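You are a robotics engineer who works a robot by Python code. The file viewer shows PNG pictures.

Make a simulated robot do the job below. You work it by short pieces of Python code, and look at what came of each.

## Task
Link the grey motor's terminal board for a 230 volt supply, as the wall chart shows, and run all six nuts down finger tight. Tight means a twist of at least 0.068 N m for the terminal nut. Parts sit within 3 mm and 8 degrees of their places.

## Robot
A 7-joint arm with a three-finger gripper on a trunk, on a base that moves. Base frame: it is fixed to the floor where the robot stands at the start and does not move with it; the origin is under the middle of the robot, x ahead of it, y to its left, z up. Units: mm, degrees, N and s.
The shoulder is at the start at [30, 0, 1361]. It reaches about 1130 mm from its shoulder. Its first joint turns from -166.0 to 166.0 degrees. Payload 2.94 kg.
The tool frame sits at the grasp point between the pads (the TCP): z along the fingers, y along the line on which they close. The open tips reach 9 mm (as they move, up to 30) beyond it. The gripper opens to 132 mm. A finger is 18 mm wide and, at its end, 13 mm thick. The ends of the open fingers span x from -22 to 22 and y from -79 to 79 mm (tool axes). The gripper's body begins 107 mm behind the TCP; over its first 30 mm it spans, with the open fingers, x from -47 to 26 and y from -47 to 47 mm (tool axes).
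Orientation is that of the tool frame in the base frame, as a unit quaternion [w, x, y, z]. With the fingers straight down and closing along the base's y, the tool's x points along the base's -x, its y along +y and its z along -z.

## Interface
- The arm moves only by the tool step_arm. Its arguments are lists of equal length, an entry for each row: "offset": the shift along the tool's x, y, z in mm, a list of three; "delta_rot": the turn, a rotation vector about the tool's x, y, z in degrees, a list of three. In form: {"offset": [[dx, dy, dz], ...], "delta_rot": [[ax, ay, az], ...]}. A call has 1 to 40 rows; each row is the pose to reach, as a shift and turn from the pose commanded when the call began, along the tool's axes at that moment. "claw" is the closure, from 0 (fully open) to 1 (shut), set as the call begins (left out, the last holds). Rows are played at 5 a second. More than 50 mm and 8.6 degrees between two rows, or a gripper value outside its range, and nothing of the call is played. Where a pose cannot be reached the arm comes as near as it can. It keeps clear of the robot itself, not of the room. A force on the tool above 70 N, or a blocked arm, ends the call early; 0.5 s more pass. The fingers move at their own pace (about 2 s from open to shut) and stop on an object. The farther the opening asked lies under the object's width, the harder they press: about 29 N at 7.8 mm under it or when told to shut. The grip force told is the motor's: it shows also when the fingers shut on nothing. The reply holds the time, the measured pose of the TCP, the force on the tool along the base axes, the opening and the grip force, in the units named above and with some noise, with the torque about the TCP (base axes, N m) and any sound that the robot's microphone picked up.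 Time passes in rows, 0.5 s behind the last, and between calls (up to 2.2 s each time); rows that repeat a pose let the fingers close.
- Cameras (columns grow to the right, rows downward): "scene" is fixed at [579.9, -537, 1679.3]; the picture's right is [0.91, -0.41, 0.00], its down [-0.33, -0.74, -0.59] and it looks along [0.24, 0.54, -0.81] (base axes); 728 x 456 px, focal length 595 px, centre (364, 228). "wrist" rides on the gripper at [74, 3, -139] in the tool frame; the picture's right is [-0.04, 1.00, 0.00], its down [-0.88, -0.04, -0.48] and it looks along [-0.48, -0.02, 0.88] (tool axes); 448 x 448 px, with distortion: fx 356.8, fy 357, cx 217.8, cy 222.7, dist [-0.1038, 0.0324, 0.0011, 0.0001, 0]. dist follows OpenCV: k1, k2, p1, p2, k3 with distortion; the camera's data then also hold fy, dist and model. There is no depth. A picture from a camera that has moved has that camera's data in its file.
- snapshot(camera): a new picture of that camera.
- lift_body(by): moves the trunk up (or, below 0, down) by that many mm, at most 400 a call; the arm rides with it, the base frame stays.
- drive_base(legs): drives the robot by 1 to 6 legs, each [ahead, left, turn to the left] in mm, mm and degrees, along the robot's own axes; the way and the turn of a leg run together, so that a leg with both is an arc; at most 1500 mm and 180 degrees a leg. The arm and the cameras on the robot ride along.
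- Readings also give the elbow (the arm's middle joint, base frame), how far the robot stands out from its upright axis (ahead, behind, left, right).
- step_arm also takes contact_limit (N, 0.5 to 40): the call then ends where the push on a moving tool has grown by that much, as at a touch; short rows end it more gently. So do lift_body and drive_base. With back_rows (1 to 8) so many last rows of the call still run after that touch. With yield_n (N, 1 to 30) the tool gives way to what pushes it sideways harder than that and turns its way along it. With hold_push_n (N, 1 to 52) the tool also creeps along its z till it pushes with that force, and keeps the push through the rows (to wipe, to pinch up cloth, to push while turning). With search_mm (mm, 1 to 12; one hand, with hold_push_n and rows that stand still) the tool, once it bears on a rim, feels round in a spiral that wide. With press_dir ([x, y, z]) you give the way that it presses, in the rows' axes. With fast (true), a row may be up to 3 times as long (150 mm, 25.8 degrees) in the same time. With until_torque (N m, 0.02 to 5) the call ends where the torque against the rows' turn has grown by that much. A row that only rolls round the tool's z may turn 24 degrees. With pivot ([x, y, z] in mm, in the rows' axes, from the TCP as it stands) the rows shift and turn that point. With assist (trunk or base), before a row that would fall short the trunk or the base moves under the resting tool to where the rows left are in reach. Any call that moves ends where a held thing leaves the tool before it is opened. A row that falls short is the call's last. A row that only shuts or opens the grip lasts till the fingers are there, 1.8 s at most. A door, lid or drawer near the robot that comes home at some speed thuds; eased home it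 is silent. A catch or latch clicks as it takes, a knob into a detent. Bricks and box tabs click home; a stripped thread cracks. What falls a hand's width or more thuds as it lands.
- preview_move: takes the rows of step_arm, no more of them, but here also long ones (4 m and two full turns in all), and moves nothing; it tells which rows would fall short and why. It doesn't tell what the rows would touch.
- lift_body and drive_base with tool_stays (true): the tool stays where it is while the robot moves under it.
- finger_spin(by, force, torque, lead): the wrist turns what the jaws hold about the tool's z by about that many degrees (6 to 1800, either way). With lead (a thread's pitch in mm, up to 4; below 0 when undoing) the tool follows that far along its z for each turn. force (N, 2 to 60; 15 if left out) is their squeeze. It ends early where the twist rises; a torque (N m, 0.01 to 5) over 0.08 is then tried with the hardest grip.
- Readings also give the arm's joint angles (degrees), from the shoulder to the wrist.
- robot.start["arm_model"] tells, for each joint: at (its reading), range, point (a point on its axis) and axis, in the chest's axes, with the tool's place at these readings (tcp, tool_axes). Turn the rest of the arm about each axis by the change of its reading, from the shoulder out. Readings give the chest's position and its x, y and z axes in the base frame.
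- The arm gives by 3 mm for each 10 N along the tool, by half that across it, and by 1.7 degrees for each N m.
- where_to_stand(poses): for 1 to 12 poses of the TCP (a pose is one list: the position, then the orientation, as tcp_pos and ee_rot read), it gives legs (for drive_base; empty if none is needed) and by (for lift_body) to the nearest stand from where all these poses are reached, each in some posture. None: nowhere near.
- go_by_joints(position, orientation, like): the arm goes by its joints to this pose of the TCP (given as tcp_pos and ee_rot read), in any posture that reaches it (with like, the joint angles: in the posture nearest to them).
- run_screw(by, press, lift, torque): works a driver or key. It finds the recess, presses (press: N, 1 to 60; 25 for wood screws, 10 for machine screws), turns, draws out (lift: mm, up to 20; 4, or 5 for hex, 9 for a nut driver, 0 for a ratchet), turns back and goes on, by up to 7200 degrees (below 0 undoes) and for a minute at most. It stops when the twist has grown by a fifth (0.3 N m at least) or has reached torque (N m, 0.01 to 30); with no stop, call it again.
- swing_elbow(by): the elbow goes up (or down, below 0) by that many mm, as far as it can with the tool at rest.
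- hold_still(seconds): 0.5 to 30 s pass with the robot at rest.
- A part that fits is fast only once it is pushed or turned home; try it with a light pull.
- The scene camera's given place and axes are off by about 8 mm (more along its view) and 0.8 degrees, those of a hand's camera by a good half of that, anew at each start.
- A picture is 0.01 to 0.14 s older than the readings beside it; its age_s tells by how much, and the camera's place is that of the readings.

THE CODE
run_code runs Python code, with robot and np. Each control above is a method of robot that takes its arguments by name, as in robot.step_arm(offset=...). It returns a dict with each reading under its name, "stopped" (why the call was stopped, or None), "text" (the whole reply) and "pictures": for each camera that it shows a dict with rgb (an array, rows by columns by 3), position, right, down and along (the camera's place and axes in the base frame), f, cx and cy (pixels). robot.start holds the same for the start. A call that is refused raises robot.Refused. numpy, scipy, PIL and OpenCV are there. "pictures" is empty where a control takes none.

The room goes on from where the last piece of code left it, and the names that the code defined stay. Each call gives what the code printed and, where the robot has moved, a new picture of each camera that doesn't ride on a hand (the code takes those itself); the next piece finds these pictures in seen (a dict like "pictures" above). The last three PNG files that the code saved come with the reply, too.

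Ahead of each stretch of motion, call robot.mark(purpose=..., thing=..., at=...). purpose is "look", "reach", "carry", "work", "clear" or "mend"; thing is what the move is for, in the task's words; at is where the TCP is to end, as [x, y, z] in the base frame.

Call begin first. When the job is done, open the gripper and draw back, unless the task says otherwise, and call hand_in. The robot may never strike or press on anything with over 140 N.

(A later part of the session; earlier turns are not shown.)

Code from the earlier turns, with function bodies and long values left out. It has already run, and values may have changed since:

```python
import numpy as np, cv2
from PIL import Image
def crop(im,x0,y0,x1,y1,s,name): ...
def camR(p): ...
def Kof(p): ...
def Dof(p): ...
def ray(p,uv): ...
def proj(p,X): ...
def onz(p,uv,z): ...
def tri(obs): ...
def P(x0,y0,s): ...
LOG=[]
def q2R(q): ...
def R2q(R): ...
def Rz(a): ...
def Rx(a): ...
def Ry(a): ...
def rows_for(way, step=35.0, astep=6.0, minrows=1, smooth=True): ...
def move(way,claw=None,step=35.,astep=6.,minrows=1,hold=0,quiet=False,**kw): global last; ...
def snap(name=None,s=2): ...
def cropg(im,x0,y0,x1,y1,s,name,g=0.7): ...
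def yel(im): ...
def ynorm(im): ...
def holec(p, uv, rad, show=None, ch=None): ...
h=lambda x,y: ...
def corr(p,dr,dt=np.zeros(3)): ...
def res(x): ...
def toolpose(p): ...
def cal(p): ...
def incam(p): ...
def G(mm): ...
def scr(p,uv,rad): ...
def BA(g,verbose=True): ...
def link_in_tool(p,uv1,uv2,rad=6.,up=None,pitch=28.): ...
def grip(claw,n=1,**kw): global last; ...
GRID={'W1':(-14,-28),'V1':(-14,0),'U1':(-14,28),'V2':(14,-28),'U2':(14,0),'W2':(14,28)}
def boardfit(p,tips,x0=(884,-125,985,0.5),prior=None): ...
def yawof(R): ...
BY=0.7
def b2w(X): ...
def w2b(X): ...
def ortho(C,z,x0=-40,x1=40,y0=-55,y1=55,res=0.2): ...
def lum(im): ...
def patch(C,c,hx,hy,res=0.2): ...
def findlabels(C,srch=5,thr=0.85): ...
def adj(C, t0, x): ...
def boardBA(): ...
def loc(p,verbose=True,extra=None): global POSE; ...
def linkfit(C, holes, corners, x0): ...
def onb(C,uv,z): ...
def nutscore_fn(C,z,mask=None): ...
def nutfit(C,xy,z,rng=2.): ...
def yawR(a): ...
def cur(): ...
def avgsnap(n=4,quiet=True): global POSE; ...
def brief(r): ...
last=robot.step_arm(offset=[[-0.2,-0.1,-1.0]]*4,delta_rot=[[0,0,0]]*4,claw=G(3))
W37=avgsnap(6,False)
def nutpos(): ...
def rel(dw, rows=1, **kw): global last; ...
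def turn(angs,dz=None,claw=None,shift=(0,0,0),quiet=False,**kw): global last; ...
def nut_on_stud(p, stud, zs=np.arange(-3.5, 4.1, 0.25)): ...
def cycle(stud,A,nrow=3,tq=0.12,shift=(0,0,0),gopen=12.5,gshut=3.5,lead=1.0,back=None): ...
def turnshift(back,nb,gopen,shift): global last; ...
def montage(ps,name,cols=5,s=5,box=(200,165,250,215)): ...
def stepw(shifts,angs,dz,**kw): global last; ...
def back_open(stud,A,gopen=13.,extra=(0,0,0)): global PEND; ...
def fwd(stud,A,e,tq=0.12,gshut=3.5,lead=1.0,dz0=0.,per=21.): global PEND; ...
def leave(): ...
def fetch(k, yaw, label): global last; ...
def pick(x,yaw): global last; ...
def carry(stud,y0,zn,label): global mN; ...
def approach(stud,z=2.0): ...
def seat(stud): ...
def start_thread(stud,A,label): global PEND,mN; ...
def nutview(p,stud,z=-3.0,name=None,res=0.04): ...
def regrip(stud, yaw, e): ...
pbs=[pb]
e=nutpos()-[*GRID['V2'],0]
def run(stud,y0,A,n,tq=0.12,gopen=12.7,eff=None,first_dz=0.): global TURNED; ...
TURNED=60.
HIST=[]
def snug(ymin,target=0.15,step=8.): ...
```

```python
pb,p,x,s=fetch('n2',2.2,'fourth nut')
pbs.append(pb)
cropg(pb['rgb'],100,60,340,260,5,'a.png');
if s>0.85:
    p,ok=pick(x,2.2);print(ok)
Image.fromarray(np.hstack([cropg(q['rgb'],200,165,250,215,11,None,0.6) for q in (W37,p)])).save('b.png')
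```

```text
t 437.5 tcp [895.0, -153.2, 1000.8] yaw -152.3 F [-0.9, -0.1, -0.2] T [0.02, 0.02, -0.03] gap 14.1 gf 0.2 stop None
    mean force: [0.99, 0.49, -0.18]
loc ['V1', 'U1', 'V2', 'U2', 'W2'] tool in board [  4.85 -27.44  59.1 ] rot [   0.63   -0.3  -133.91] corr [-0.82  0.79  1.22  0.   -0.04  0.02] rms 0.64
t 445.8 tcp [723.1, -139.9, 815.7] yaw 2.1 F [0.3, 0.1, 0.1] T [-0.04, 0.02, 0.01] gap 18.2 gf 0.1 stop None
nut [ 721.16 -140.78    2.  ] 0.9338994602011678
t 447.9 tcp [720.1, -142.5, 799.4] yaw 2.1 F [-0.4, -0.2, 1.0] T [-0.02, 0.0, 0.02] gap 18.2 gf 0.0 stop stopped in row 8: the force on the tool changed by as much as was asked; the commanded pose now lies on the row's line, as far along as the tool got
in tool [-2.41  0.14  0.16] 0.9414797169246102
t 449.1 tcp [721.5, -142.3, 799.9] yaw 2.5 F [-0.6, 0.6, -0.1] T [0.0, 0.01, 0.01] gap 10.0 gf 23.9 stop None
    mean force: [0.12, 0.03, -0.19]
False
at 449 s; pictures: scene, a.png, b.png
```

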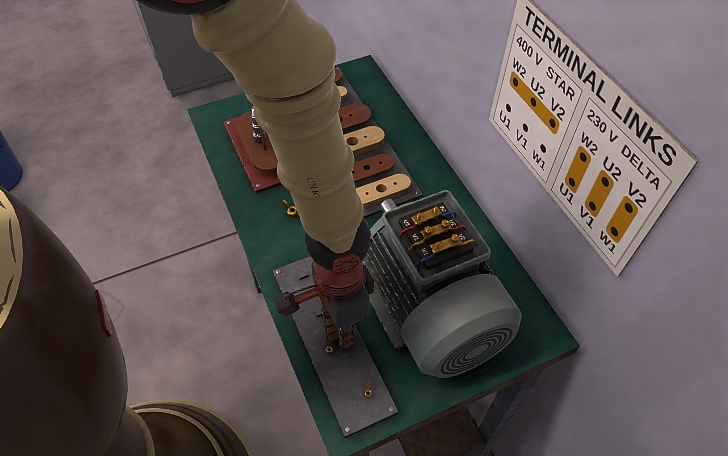

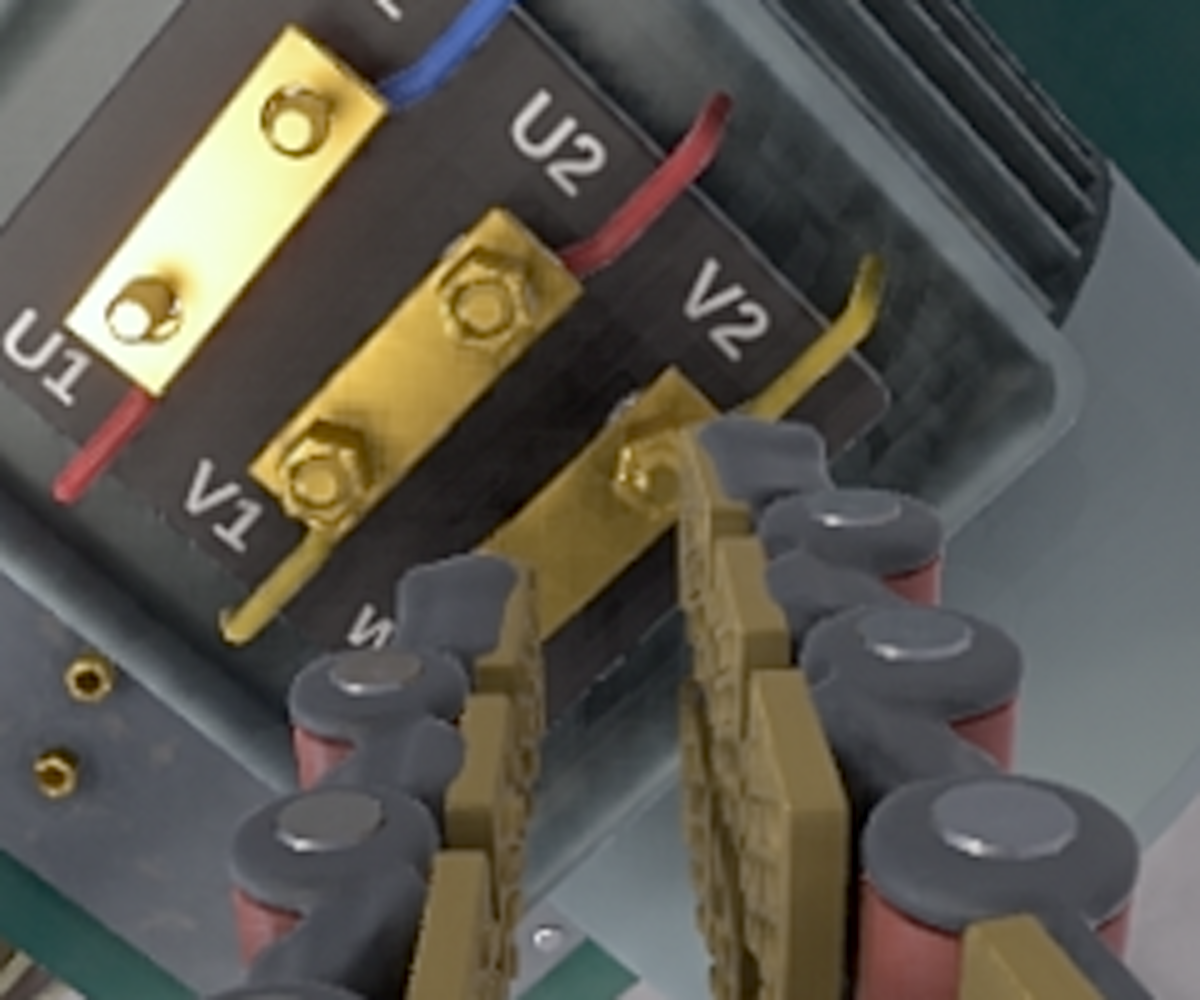

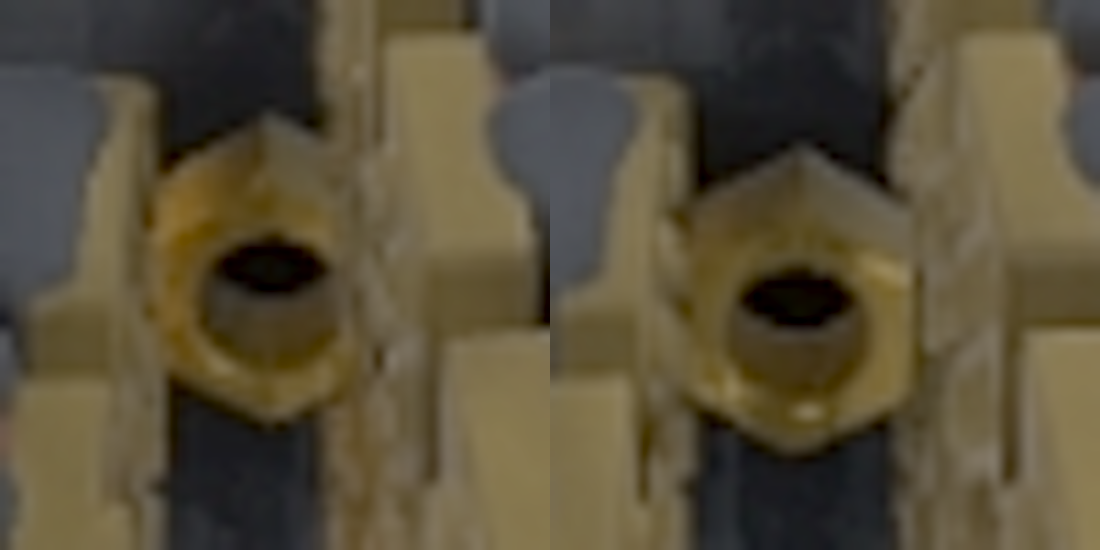

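```python
robot.mark(purpose='mend',thing='fourth nut, grip anew',at=[722.8,-142.3,799.9])
last=robot.step_arm(offset=[[0,0,0],[-1.2,-0.7,-0.1],[-1.2,-0.7,-0.1]],delta_rot=[[0,0,0]]*3,claw=G(15));brief(last)
p=avgsnap(4); xx,s=nutfit(incam(p),(0,1),19.3);print('in tool',xx,s)
if abs(xx[0])<0.8:
    last=robot.step_arm(offset=[[float(xx[0])*0.7,float(xx[1]-1.0)*0.7,0]]*3,delta_rot=[[0,0,0]]*3,claw=G(3));brief(last)
    p=avgsnap(6)
Image.fromarray(np.hstack([cropg(q['rgb'],200,165,250,215,11,None,0.6) for q in (W37,p)])).save('b.png')
```

```text
t 450.3 tcp [723.1, -144.6, 798.9] yaw 2.4 F [-0.3, 0.4, -0.1] T [-0.01, 0.02, -0.01] gap 15.0 gf 0.1 stop None
in tool [0.94 1.3  4.19] 0.9305672987420266
at 450 s; pictures: scene, b.png
```

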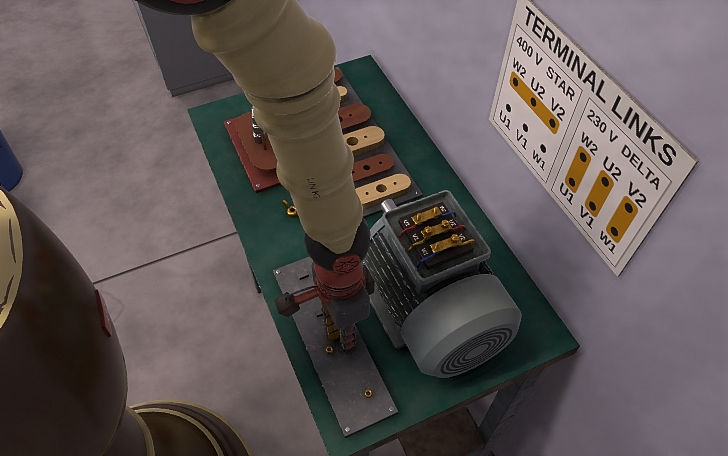

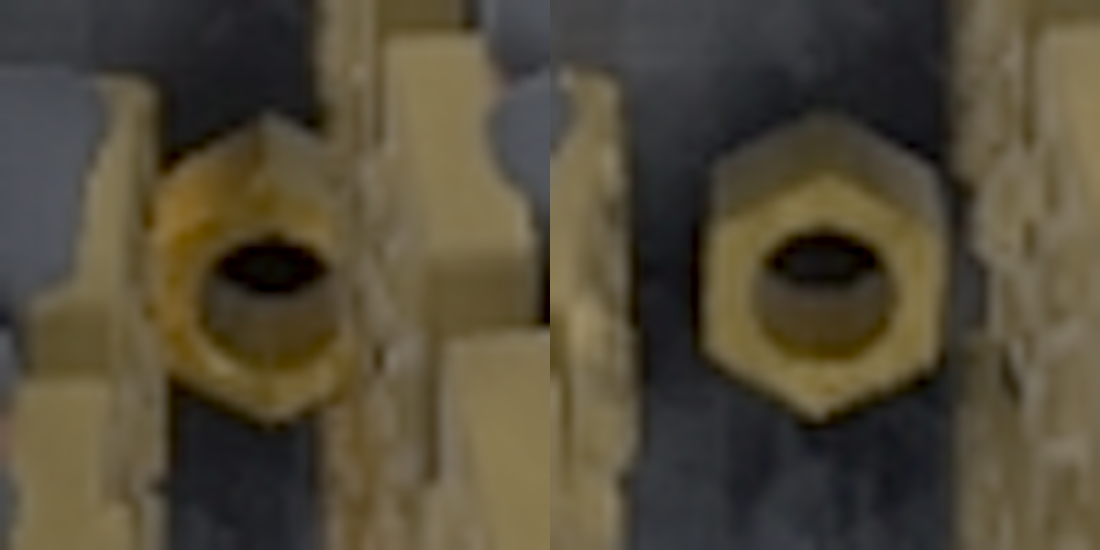

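```python
last=robot.step_arm(offset=[[0.6,0.2,0]]*4,delta_rot=[[0,0,0]]*4,claw=G(3));brief(last)
p=avgsnap(6)
Image.fromarray(np.hstack([cropg(q['rgb'],200,165,250,215,11,None,0.6) for q in (W37,p)])).save('b.png')
```

```text
t 451.9 tcp [722.8, -144.3, 798.7] yaw 2.5 F [-0.1, -1.0, -0.5] T [-0.01, 0.02, 0.0] gap 7.5 gf 13.7 stop None
    mean force: [0.08, 0.04, 0.02]
at 452 s; pictures: scene, b.png
```

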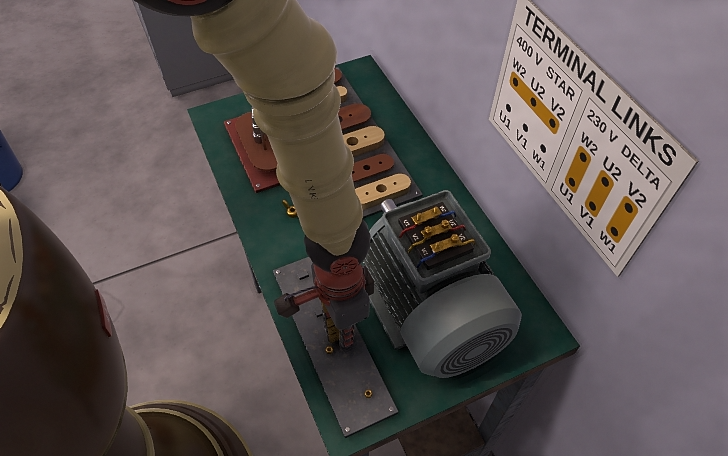

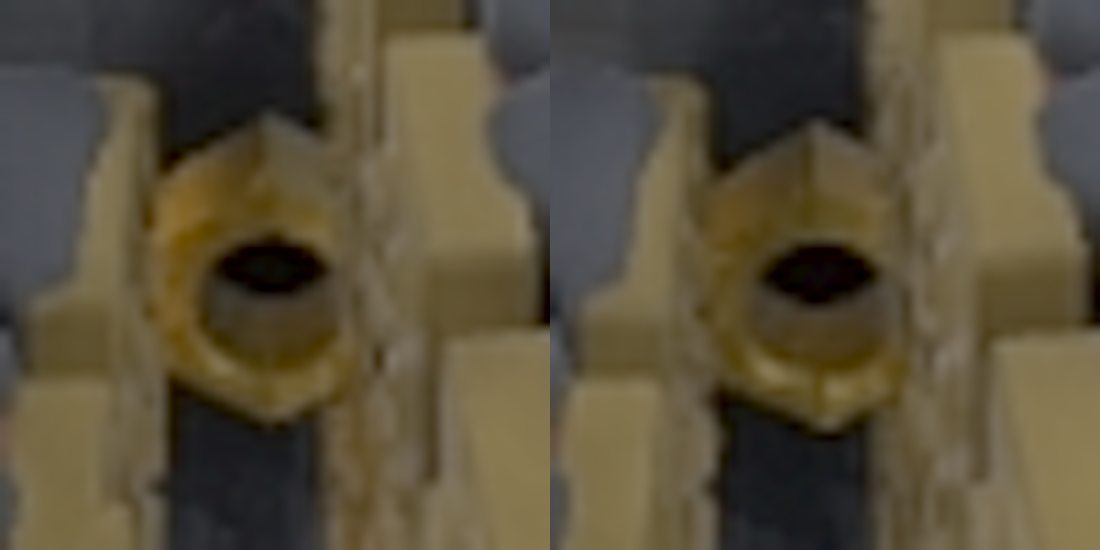

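```python
p1=carry('W2',23,25.8,'fourth nut onto stud W2')
p2=approach('W2')
e=nutpos()-[*GRID['W2'],0]
if np.hypot(e[0],e[1])<1.2 and e[2]>0.7:
    p3=seat('W2')
cropg(LOG[-1]['rgb'],90,50,330,250,5,'a.png');
```

```text
t 455.5 tcp [896.1, -97.0, 1021.5] yaw 23.4 F [-0.6, -0.7, -0.1] T [-0.01, -0.02, 0.04] gap 7.5 gf 14.3 stop None
loc ['W1', 'V1', 'U1', 'V2', 'U2'] tool in board [14.31 28.52 36.99] rot [-0.31  0.23 22.6 ] corr [ 0.31 -0.14 -0.13 -0.04 -0.01  0.04] rms 0.44
nut bottom [13.62 29.45 11.19]
t 456.5 tcp [899.2, -96.8, 1012.0] yaw 23.2 F [0.3, -0.4, 0.3] T [-0.03, 0.01, -0.03] gap 7.5 gf 14.4 stop None
loc ['W1', 'V1', 'U1', 'V2', 'U2'] tool in board [15.59 27.14 27.77] rot [-0.29  0.21 22.57] corr [-1.16 -0.11  0.36 -0.04  0.02  0.05] rms 0.48
nut bottom [14.91 28.08  1.97]
t 458.5 tcp [897.0, -98.6, 1005.1] yaw 23.3 F [1.5, 2.0, 0.6] T [0.03, -0.03, 0.02] gap 7.5 gf 13.9 stop stopped in row 7: the force on the tool changed by as much as was asked; the commanded pose now lies on the row's line, as far along as the tool got
loc ['W1', 'V1', 'U1', 'V2', 'W2'] tool in board [14.28 27.06 21.76] rot [-0.37  0.19 22.59] corr [-0.41  0.15  0.66 -0.05  0.01 -0.06] rms 0.40
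nut bottom [13.62 27.96 -4.04]
at 458 s; pictures: scene, a.png
```

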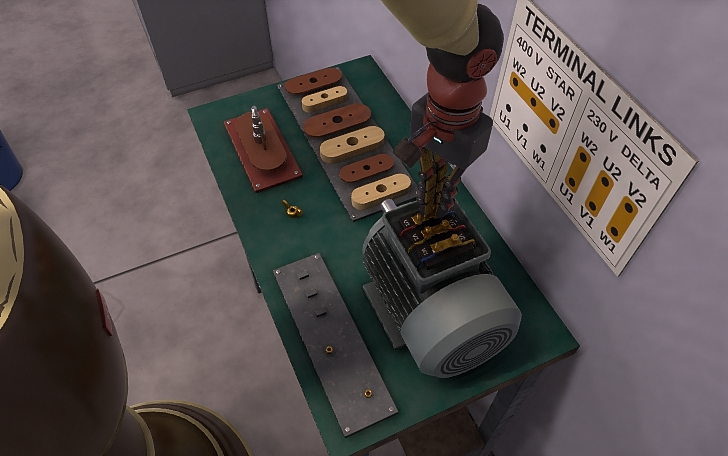

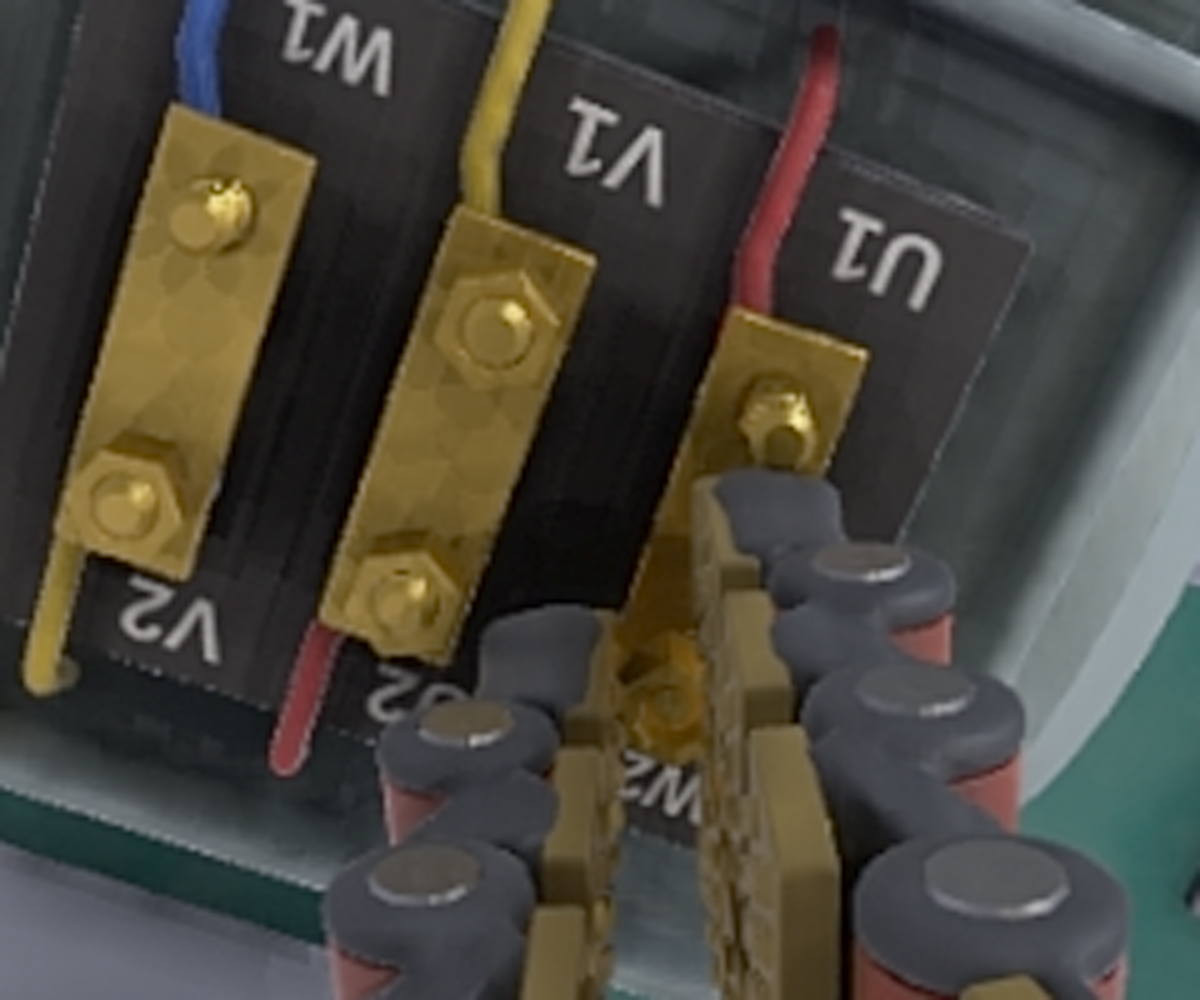

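```python
t,R=cur()
robot.mark(purpose='work',thing='run the nut down on stud W2',at=[float(v) for v in t+[0,0,-3.5]])
A=109;an=A*np.arange(1,7)/6
stepw([np.array([0.25,0.3,0])]*7,[0]+list(an),[0.8]+list(0.8+an/360),contact_limit=9,until_torque=0.15);brief(last)
mN=np.array([0.15,1.23,26.7]); PEND=np.zeros(3); TURNED=109.
p=avgsnap(4);loc(p);print(nutpos())
HIST=[]
print(run('W2',22.6,109,16,eff=120,first_dz=0.8))
montage(HIST,'a.png',cols=5,s=5)
```

```text
t 460.5 tcp [894.9, -97.9, 1005.4] yaw -85.7 F [1.4, -0.4, 2.3] T [0.02, -0.04, 0.03] gap 7.5 gf 13.5 stop None
loc ['W1', 'V1', 'U1'] tool in board [12.55 27.64 21.01] rot [ -0.02   0.05 -86.41] corr [-0.63  0.67  0.06  0.01  0.01  0.16] rms 0.39
[13.75 27.88 -5.7 ]
t 466 229 e [-0.38  0.5  -5.09] Fo 1.0 | yaw -86.4 F [-1.5, 2.3, -0.3] Tz -0.02 gap 9.4 17.2  
t 471 349 e [ 1.07 -0.29 -5.66] Fo 0.4 | yaw -85.9 F [0.3, 1.4, -0.7] Tz 0.0 gap 7.8 17.8  
t 476 469 e [-1.03 -0.88 -5.77] Fo 0.3 | yaw -86.6 F [0.0, -0.4, -0.5] Tz -0.05 gap 7.1 20.3  
t 481 589 e [-0.3  -0.51 -6.12] Fo 0.8 | yaw -86.4 F [1.8, -0.8, 0.2] Tz 0.0 gap 7.6 19.7  
t 486 709 e [-0.51  0.25 -6.85] Fo 0.5 | yaw -86.5 F [1.5, 0.7, -0.1] Tz 0.02 gap 8.1 15.9  
t 492 829 e [-0.65  0.01 -6.05] Fo 0.9 | yaw -86.1 F [-2.5, 1.5, -0.2] Tz -0.03 gap 9.2 18.7  
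t 497 949 e [-0.16 -0.26 -5.76] Fo 0.4 | yaw -86.1 F [-2.7, 1.8, -0.2] Tz 0.01 gap 9.2 20.2  
t 502 1069 e [-0.12  0.13 -7.76] Fo 0.9 | yaw -86.4 F [-3.0, 0.1, 0.6] Tz 0.02 gap 7.7 12.2  
t 507 1189 e [ 0.01 -0.3  -7.9 ] Fo 2.1 | yaw -86.1 F [-0.2, -1.3, 0.8] Tz -0.02 gap 7.8 19.8  
t 512 1309 e [-0.36 -0.12 -7.83] Fo 0.8 | yaw -86.3 F [-2.0, -1.9, -0.4] Tz 0.03 gap 8.0 15.6  
t 517 1429 e [ 0.45  0.31 -8.39] Fo 0.6 | yaw -86.7 F [0.9, -0.3, 2.5] Tz 0.01 gap 9.3 18.4  
t 523 1549 e [-0.03  1.25 -9.44] Fo 1.0 | yaw -86.4 F [0.4, -0.5, 0.2] Tz -0.04 gap 7.4 12.4  
t 529 1669 e [-0.44  0.15 -8.83] Fo 1.5 | yaw -54.7 F [-0.3, -0.9, 0.5] Tz -0.02 gap 7.1 19.2 stopped in row 8: the torque grew by the amount asked; the commanded p 
fwd
at 529 s; pictures: scene, a.png
```

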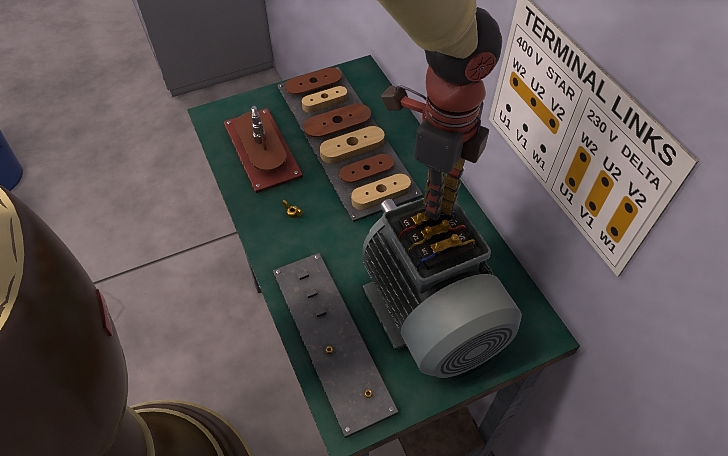

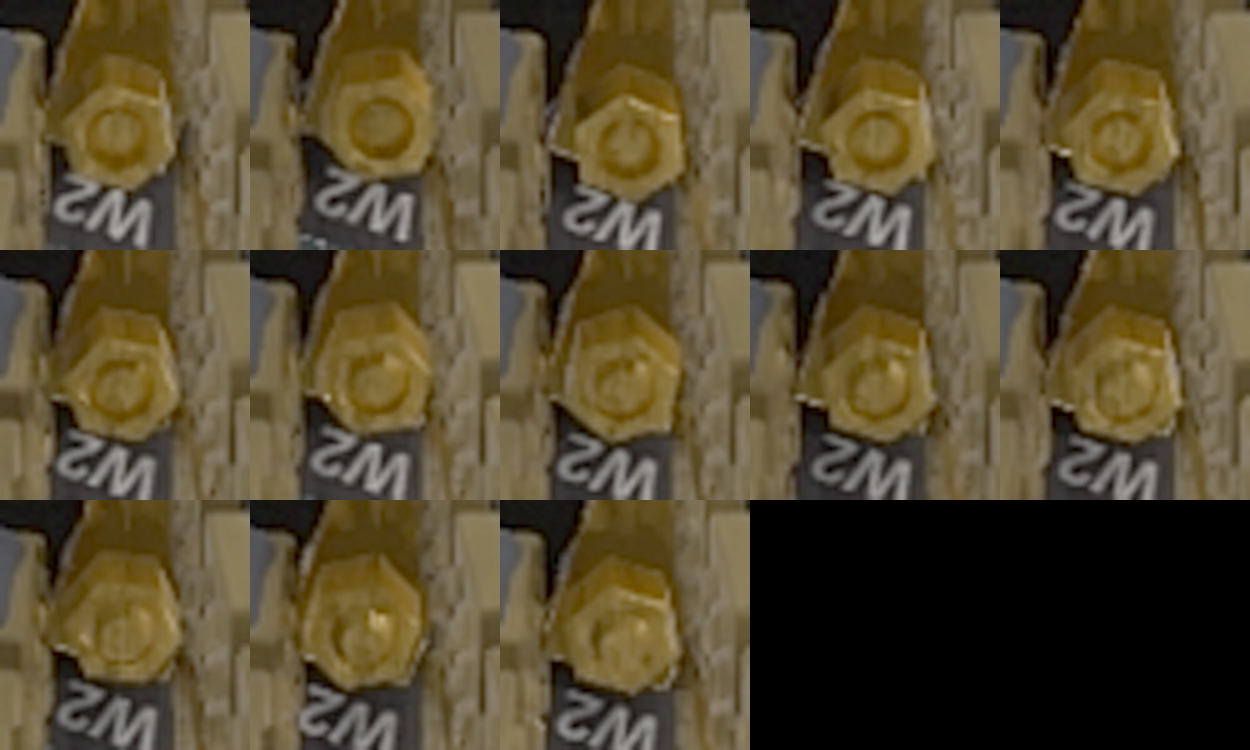

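```python
print(snug(-87))
```

```text
(-62.5, 0.11, 7.6, 19.2, [2.9, -0.2, 0.3]) 
(-70.2, 0.12, 7.6, 19.6, [0.7, 0.1, 0.1]) 
(-78.6, 0.11, 7.7, 20.4, [1.1, -0.4, -0.2]) 
(-86.2, 0.1, 7.7, 20.2, [1.4, 1.0, 0.7]) 
room
at 532 s; pictures: scene, a.png
```

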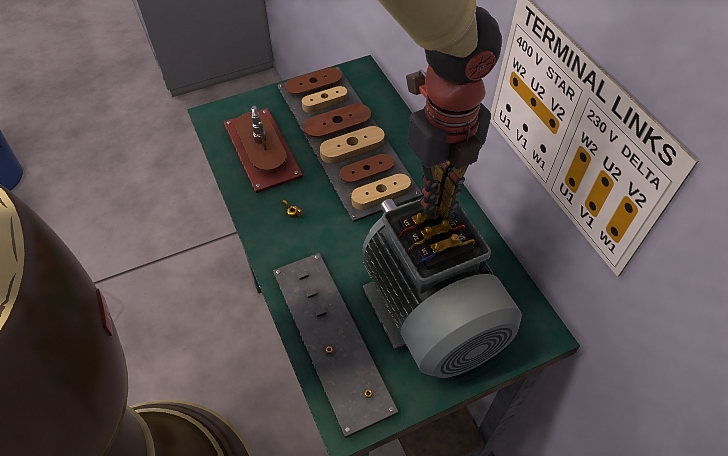

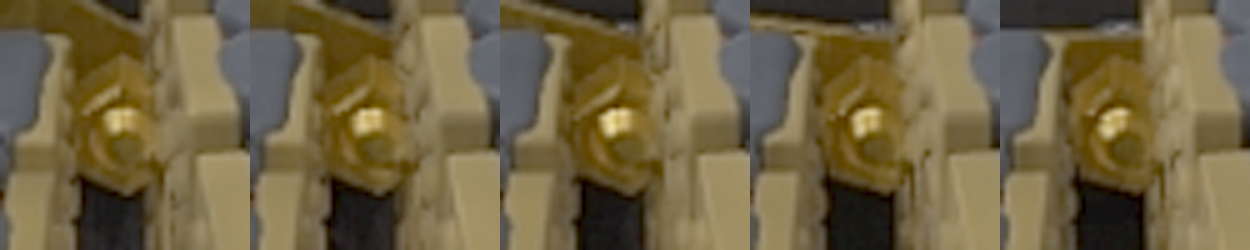

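```python
def resnug(stud,back,ymin):
    global PEND
    PEND=np.zeros(3)
    r1,p,e=back_open(stud,back,12.7);brief(r1);print(e)
    if r1['stopped']: return 'ret'
    s=np.clip(-0.8*(Rz(BY)@np.array([e[0],e[1],0])),-1.3,1.3)
    stepw([s]*4,[0]*4,[0]*4,claw=1.0);brief(last)
    return snug(ymin)
print(resnug('W2',66,-87))
```

```text
t 534.1 tcp [895.9, -98.7, 1001.4] yaw -19.8 F [-0.1, -0.7, -0.3] T [0.0, -0.02, -0.01] gap 12.0 gf 0.1 stop None
[ 0.09 -0.66 -8.92]
t 535.6 tcp [896.2, -97.2, 1001.5] yaw -19.8 F [-0.3, -0.6, -0.4] T [-0.05, 0.06, 0.04] gap 7.5 gf 29.4 stop None
    mean force: [-0.35, -1.47, -0.03]
(-28.4, 0.11, 7.5, 28.3, [-0.1, -2.6, -0.6]) 
(-36.7, 0.04, 7.5, 29.4, [0.1, -3.1, -1.7]) 
(-44.1, 0.12, 7.5, 28.6, [0.1, -3.6, -2.5]) 
(-52.6, 0.11, 7.5, 29.2, [0.1, -0.8, -0.1]) 
(-60.3, 0.14, 8.0, 28.9, [-0.7, -2.4, 0.3]) 
(-68.4, 0.12, 8.9, 28.1, [-0.5, -2.6, -0.1]) 
slip
at 541 s; pictures: scene, a.png
```

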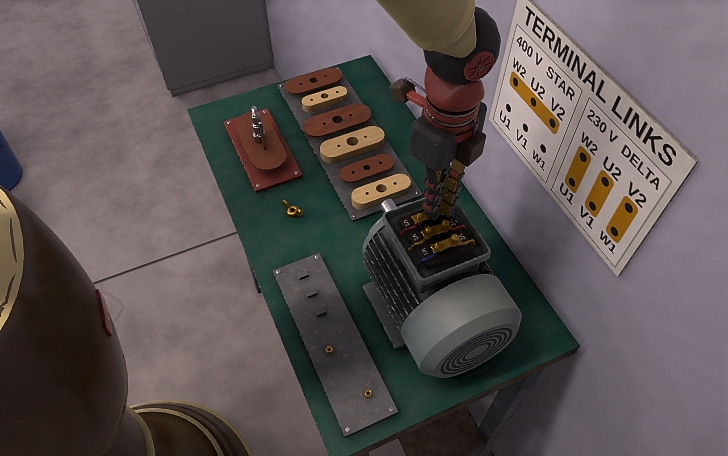

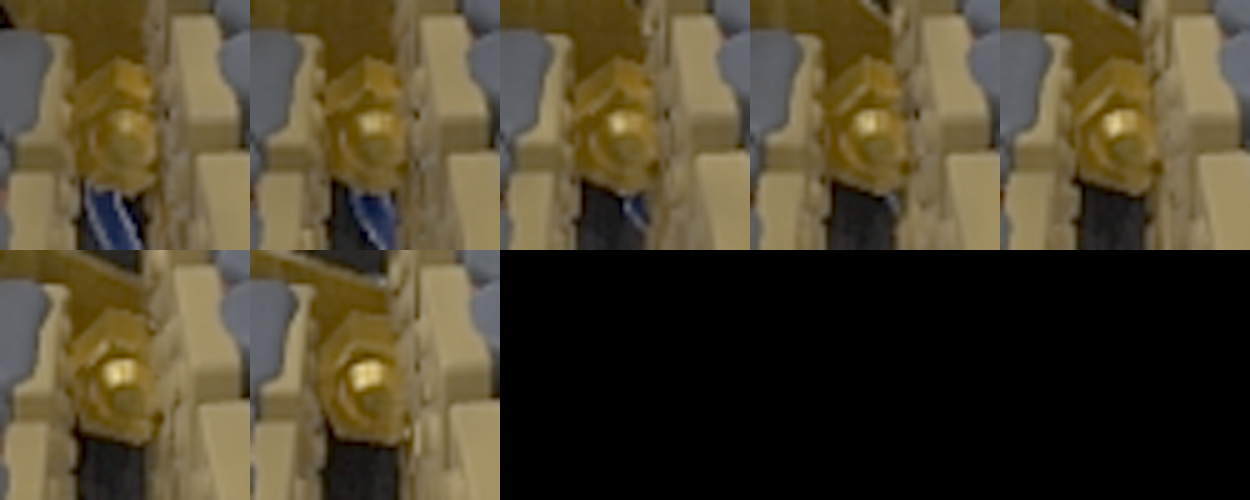

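```python
def pick(x,yaw):
    global last
    ya=yaw+((x[2]-yaw+30)%60-30)
    t,R=cur(); d=ya-yawof(R)
    tg=np.array([x[0],x[1],799.0])-yawR(ya)@np.array([0,1.0,0])
    o=R.T@(tg-t); o[:2]*=0.75; zs=np.r_[o[2]*0.3,o[2]*0.55,o[2]-4.5,o[2]-2.5,o[2]-1,o[2]+0.5,o[2]+2,o[2]+3.5]
    f=[0.6]+[1]*7
    last=robot.step_arm(offset=[[float(o[0]*k),float(o[1]*k),float(z)] for z,k in zip(zs,f)],delta_rot=[[0,0,float(-d*k)] for k in f],contact_limit=2.0);brief(last)
    p=avgsnap(4); xx,s=nutfit(incam(p),(0,1),18.0,3);print('in tool',xx,s)
    if not last['stopped'] or s<0.8 or last['tcp_pos'][2]>802: return p,False
    back=0.6+0.3*max(0,last['wrist_force'][2])
    if abs(xx[0])>1.2:
        last=robot.step_arm(offset=[[float(xx[0]),float(xx[1]-1.0),-float(back)]]*2,delta_rot=[[0,0,0]]*2);back=0
        p=avgsnap(4); xx,s=nutfit(incam(p),(0,1),18.8,3);print('in tool',xx,s)
    last=robot.step_arm(offset=[[float(xx[0])*0.8,float(xx[1]-1.0)*0.8,-float(back)]]*4,delta_rot=[[0,0,0]]*4,claw=G(3));brief(last)
    p=avgsnap(6)
    return p,6.7<last['finger_gap']<8.3
pb,p,x,s=fetch('n3',33.3,'fifth nut')
pbs.append(pb)
cropg(pb['rgb'],100,60,340,260,5,'a.png');
if s>0.85:
    p,ok=pick(x,33.3);print(ok)
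Image.fromarray(np.hstack([cropg(q['rgb'],200,165,250,215,11,None,0.6) for q in (W37,p)])).save('b.png')
```

```text
t 542.7 tcp [893.9, -96.5, 1001.3] yaw -67.8 F [0.0, 0.5, -1.1] T [0.0, -0.01, 0.02] gap 13.6 gf 0.0 stop None
    mean force: [-0.42, -0.71, -0.32]
loc ['W1', 'V1', 'U1', 'V2'] tool in board [ 4.11 28.06 59.48] rot [  0.1    0.12 -56.25] corr [-1.38 -0.05  0.07  0.02 -0.02  0.21] rms 0.55
t 549.3 tcp [695.6, -151.1, 814.7] yaw 33.2 F [0.0, 0.5, -0.3] T [0.0, 0.01, 0.0] gap 17.6 gf 0.0 stop None
nut [ 693.88 -152.01  -26.03] 0.9406206718349485
t 551.4 tcp [694.4, -151.7, 798.2] yaw 34.0 F [0.6, 0.7, 1.5] T [0.0, 0.01, 0.0] gap 17.6 gf 0.0 stop stopped in row 8: the force on the tool changed by as much as was asked; the commanded pose now lies on the row's line, as far along as the tool got
in tool [ 0.33  0.13 -0.9 ] 0.94706002665854
t 552.7 tcp [694.7, -152.4, 798.8] yaw 33.8 F [0.3, 1.0, 0.7] T [0.01, -0.02, -0.02] gap 7.8 gf 23.4 stop None
    mean force: [0.34, -0.05, 0.16]
True
at 553 s; pictures: scene, a.png, b.png
```

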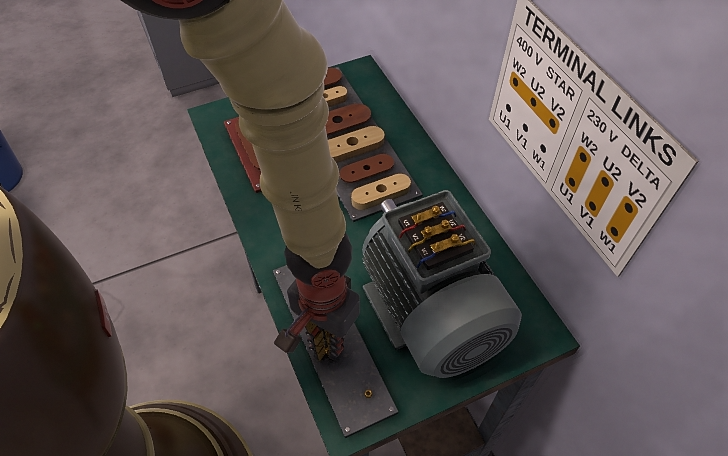

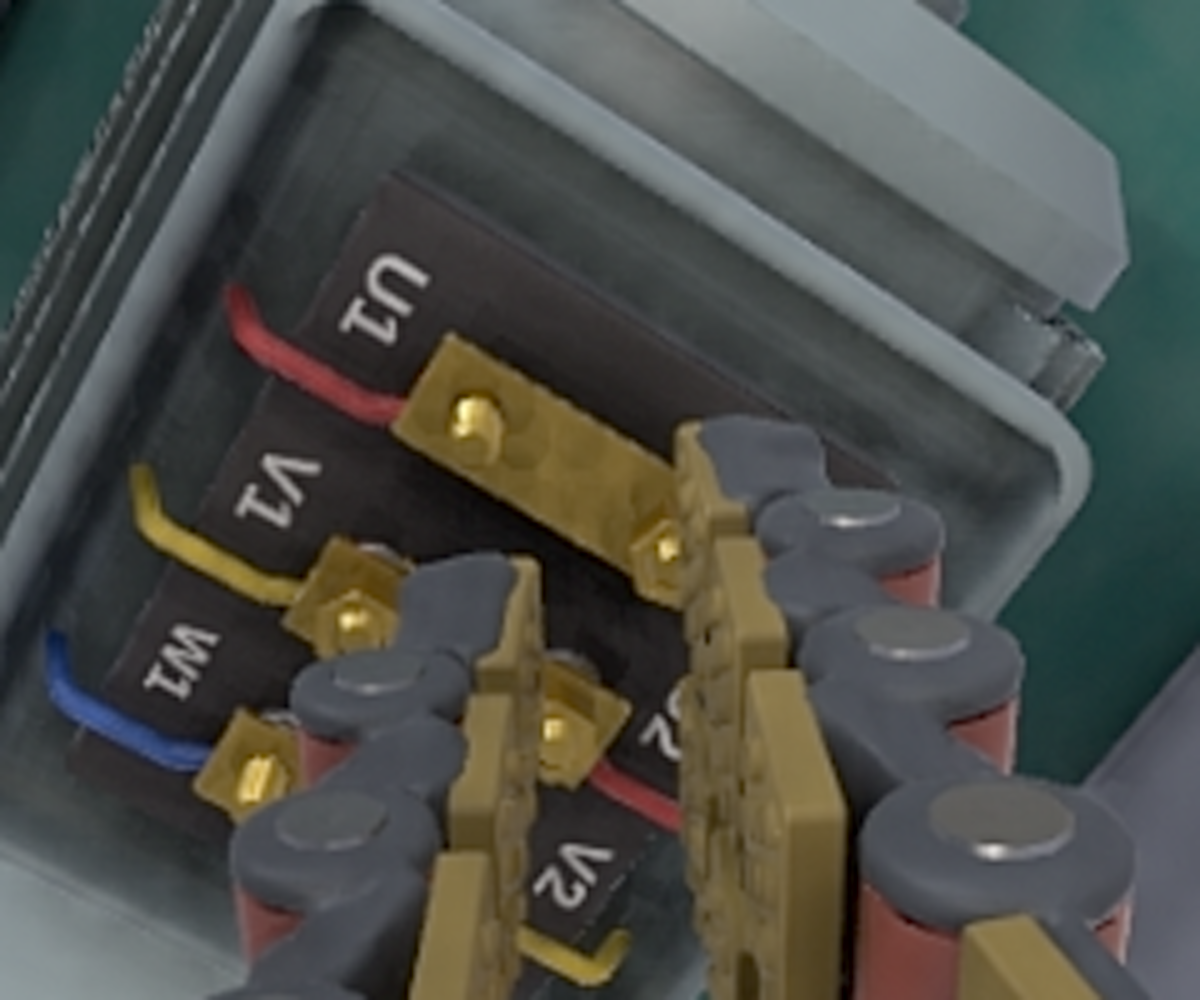

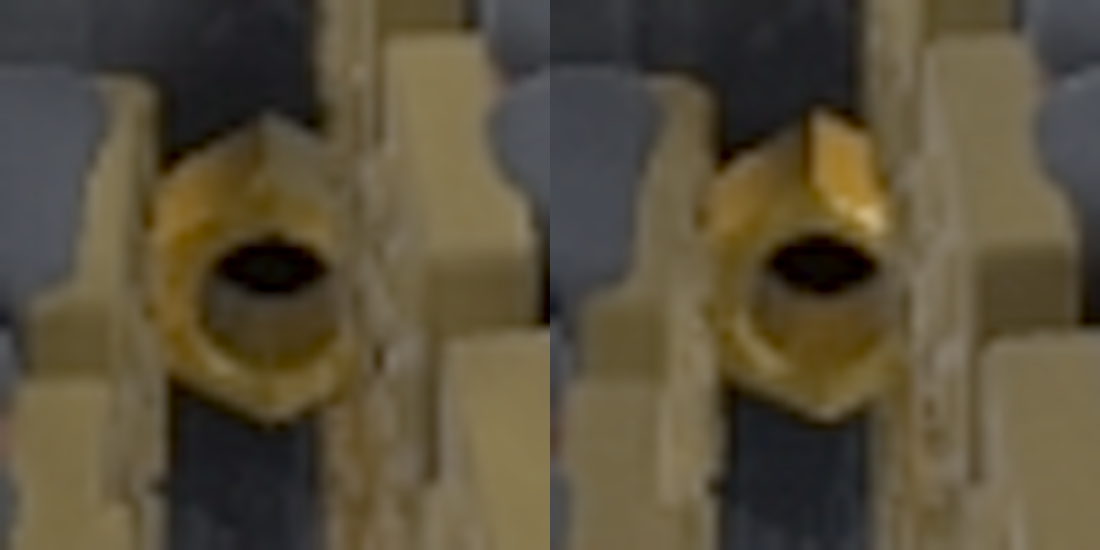

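```python
p1=carry('U1',83,26.7,'fifth nut onto stud U1')
p2=approach('U1')
e=nutpos()-[*GRID['U1'],0]
if np.hypot(e[0],e[1])<1.2 and e[2]>0.7:
    p3=seat('U1')
cropg(LOG[-1]['rgb'],90,30,330,250,5,'a.png');
```

```text
t 556.3 tcp [871.2, -98.1, 1022.6] yaw 83.5 F [0.3, 0.9, 0.8] T [0.0, -0.01, 0.01] gap 7.1 gf 22.7 stop None
loc ['W1', 'V1', 'V2', 'U2', 'W2'] tool in board [-12.06  27.73  38.73] rot [-0.16 -0.15 82.95] corr [-0.42  0.33  0.31 -0.02  0.03 -0.04] rms 0.53
nut bottom [-13.21  27.72  12.03]
t 557.7 tcp [868.3, -97.0, 1013.0] yaw 83.5 F [0.2, 0.8, 1.3] T [0.04, 0.02, -0.01] gap 7.1 gf 23.2 stop None
loc ['W1', 'V1', 'V2', 'U2', 'W2'] tool in board [-13.98  28.25  28.95] rot [-0.27 -0.29 82.91] corr [ 0.04  0.73  0.79 -0.05  0.03  0.02] rms 0.67
nut bottom [-15.05  28.25   2.25]
t 559.9 tcp [868.7, -98.2, 1007.3] yaw 83.7 F [1.4, 1.7, -1.3] T [-0.03, -0.02, 0.04] gap 7.1 gf 22.4 stop stopped in row 8: the force on the tool changed by as much as was asked; the commanded pose now lies on the row's line, as far along as the tool got
loc ['W1', 'V1', 'V2', 'U2', 'W2'] tool in board [-13.05  27.81  22.69] rot [-0.23 -0.37 82.91] corr [ 0.1   0.24  0.66 -0.06  0.03 -0.06] rms 0.65
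nut bottom [-14.11  27.84  -4.02]
at 560 s; pictures: scene, a.png
```

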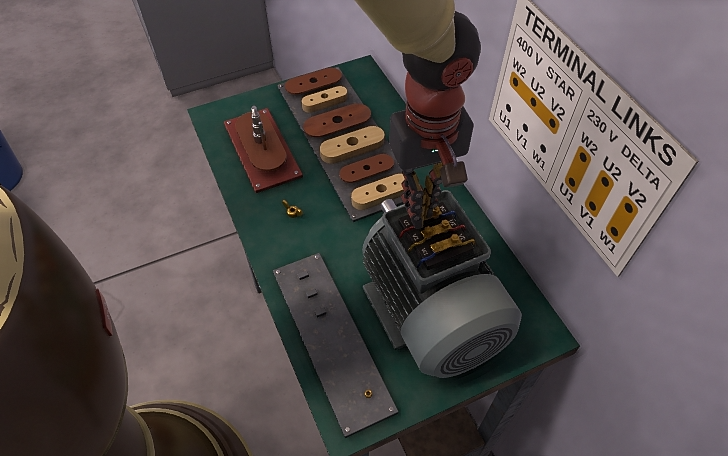

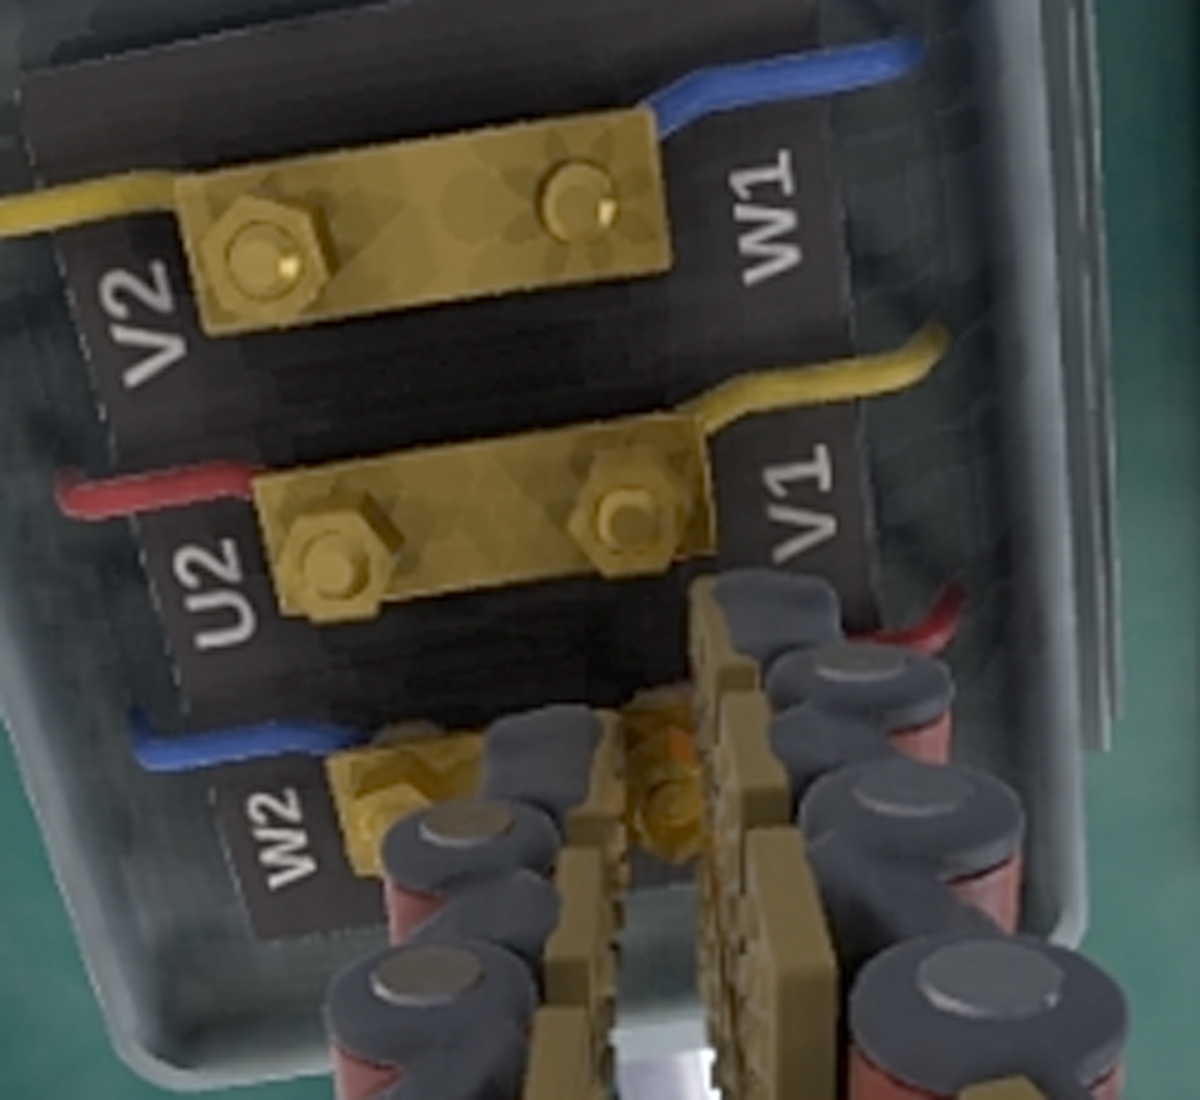

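```python
def start2(stud,A,label,shift=(0,0,0)):
    global mN,PEND,TURNED
    t,R=cur()
    robot.mark(purpose='work',thing=label,at=[float(v) for v in t+[0,0,-3.5]])
    n=int(np.ceil(A/17));an=A*np.arange(1,n+1)/n
    stepw([np.array(shift,float)]*(n+1),[0]+list(an),[0.9]+list(0.9+an/360),contact_limit=9,until_torque=0.15);brief(last)
    mN=np.array([0.15,1.23,26.7]); PEND=np.zeros(3); TURNED=float(A)
    p=avgsnap(4);loc(p);print(nutpos())
start2('U1',60,'run the nut down on stud U1',(0.2,0.25,0))
HIST=[]
print(run('U1',82.9,60,30,first_dz=0.3))
montage(HIST[::3]+HIST[-1:],'a.png',cols=5,s=5)
```

```text
t 561.4 tcp [867.8, -99.6, 1006.8] yaw 23.5 F [-2.6, 0.4, 4.3] T [0.04, 0.05, -0.03] gap 7.1 gf 22.6 stop None
loc ['W1', 'V1', 'V2'] tool in board [-13.45  26.73  22.46] rot [ 0.15  0.04 22.91] corr [ 0.59  0.9   0.69 -0.01 -0.04 -0.02] rms 0.41
[-14.1   27.87  -4.24]
t 566 120 e [-0.04 -0.6  -5.61] Fo 0.2 | yaw 22.8 F [-0.3, -0.1, 1.3] Tz 0.0 gap 7.2 21.8  
t 570 180 e [-0.13  0.24 -5.34] Fo 0.5 | yaw 22.8 F [-1.2, 0.0, 0.3] Tz -0.04 gap 7.2 21.5  
t 573 240 e [-0.06 -0.19 -5.35] Fo 0.8 | yaw 23.2 F [1.3, -1.2, -0.2] Tz 0.03 gap 7.2 21.5  
t 578 300 e [ 0.24  0.78 -6.2 ] Fo 0.3 | yaw 23.1 F [0.8, 2.6, 0.0] Tz 0.0 gap 7.2 21.8  
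t 581 360 e [-0.32  0.26 -6.1 ] Fo 0.8 | yaw 23.0 F [0.6, 1.6, 0.0] Tz -0.04 gap 7.3 20.8  
t 585 420 e [-0.5  -0.78 -5.76] Fo 0.3 | yaw 22.6 F [-1.9, -1.1, -0.9] Tz 0.01 gap 7.2 21.7  
t 589 480 e [-0.07 -0.39 -6.28] Fo 0.5 | yaw 22.6 F [-0.7, -1.1, 0.1] Tz -0.01 gap 7.1 21.6  
t 593 540 e [ 0.76  0.28 -6.32] Fo 1.2 | yaw 22.8 F [0.6, -1.7, 1.3] Tz 0.02 gap 7.0 21.9  
t 596 600 e [-0.57 -0.41 -7.03] Fo 0.5 | yaw 23.0 F [-2.1, -2.6, 2.2] Tz 0.01 gap 7.0 21.5  
t 600 660 e [ 0.26  0.08 -6.42] Fo 0.4 | yaw 23.0 F [-0.4, -0.4, -0.5] Tz 0.05 gap 7.1 21.7  
t 605 720 e [ 0.16  0.39 -7.57] Fo 0.7 | yaw 22.8 F [-1.8, -3.5, -2.1] Tz -0.02 gap 7.0 22.0  
t 610 780 e [ 0.14  0.84 -6.4 ] Fo 1.0 | yaw 22.8 F [-3.0, 1.0, -0.3] Tz 0.0 gap 7.2 21.7  
t 614 840 e [ 0.75 -0.48 -7.31] Fo 0.7 | yaw 23.1 F [0.4, 0.6, 0.1] Tz 0.02 gap 7.7 20.9  
t 618 900 e [-0.01  0.12 -6.84] Fo 1.1 | yaw 22.7 F [-0.3, -0.1, 1.0] Tz 0.01 gap 7.2 21.5  
t 622 960 e [-0.44 -0.23 -7.25] Fo 0.7 | yaw 22.6 F [-1.2, 0.3, 0.3] Tz -0.01 gap 7.1 22.2  
t 626 1020 e [ 0.38 -0.42 -8.12] Fo 0.2 | yaw 23.1 F [-0.5, -2.2, -0.1] Tz -0.01 gap 7.4 21.5  
t 629 1080 e [ 1.14 -0.41 -7.93] Fo 0.9 | yaw 22.5 F [1.2, -2.9, 1.6] Tz -0.02 gap 7.3 21.8  
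t 633 1140 e [-0.42  0.52 -7.83] Fo 1.1 | yaw 22.7 F [-2.3, 1.1, 0.1] Tz 0.03 gap 7.1 21.7  
t 637 1200 e [ 0.32 -0.35 -8.34] Fo 1.0 | yaw 22.8 F [0.9, -1.3, 0.1] Tz 0.01 gap 7.4 21.7  
t 641 1260 e [-0.73  0.61 -8.4 ] Fo 0.5 | yaw 22.7 F [-1.1, -0.9, -0.1] Tz -0.01 gap 7.2 21.4  
t 644 1320 e [-0.27 -0.2  -9.29] Fo 0.9 | yaw 22.8 F [-0.1, -2.7, 0.0] Tz 0.04 gap 7.1 21.3  
t 648 1380 e [-0.19 -0.36 -8.15] Fo 1.0 | yaw 23.2 F [-3.0, -0.6, 0.5] Tz 0.0 gap 7.2 21.0  
t 652 1440 e [ 0.18  0.54 -9.37] Fo 1.3 | yaw 23.2 F [2.0, -0.5, -0.2] Tz 0.06 gap 7.8 21.4  
t 656 1500 e [-0.23  0.24 -8.52] Fo 0.8 | yaw 64.0 F [-0.4, -0.9, 0.5] Tz -0.03 gap 6.9 20.2 stopped in row 5: the torque grew by the amount asked; the commanded p 
fwd
at 656 s; pictures: scene, a.png
```

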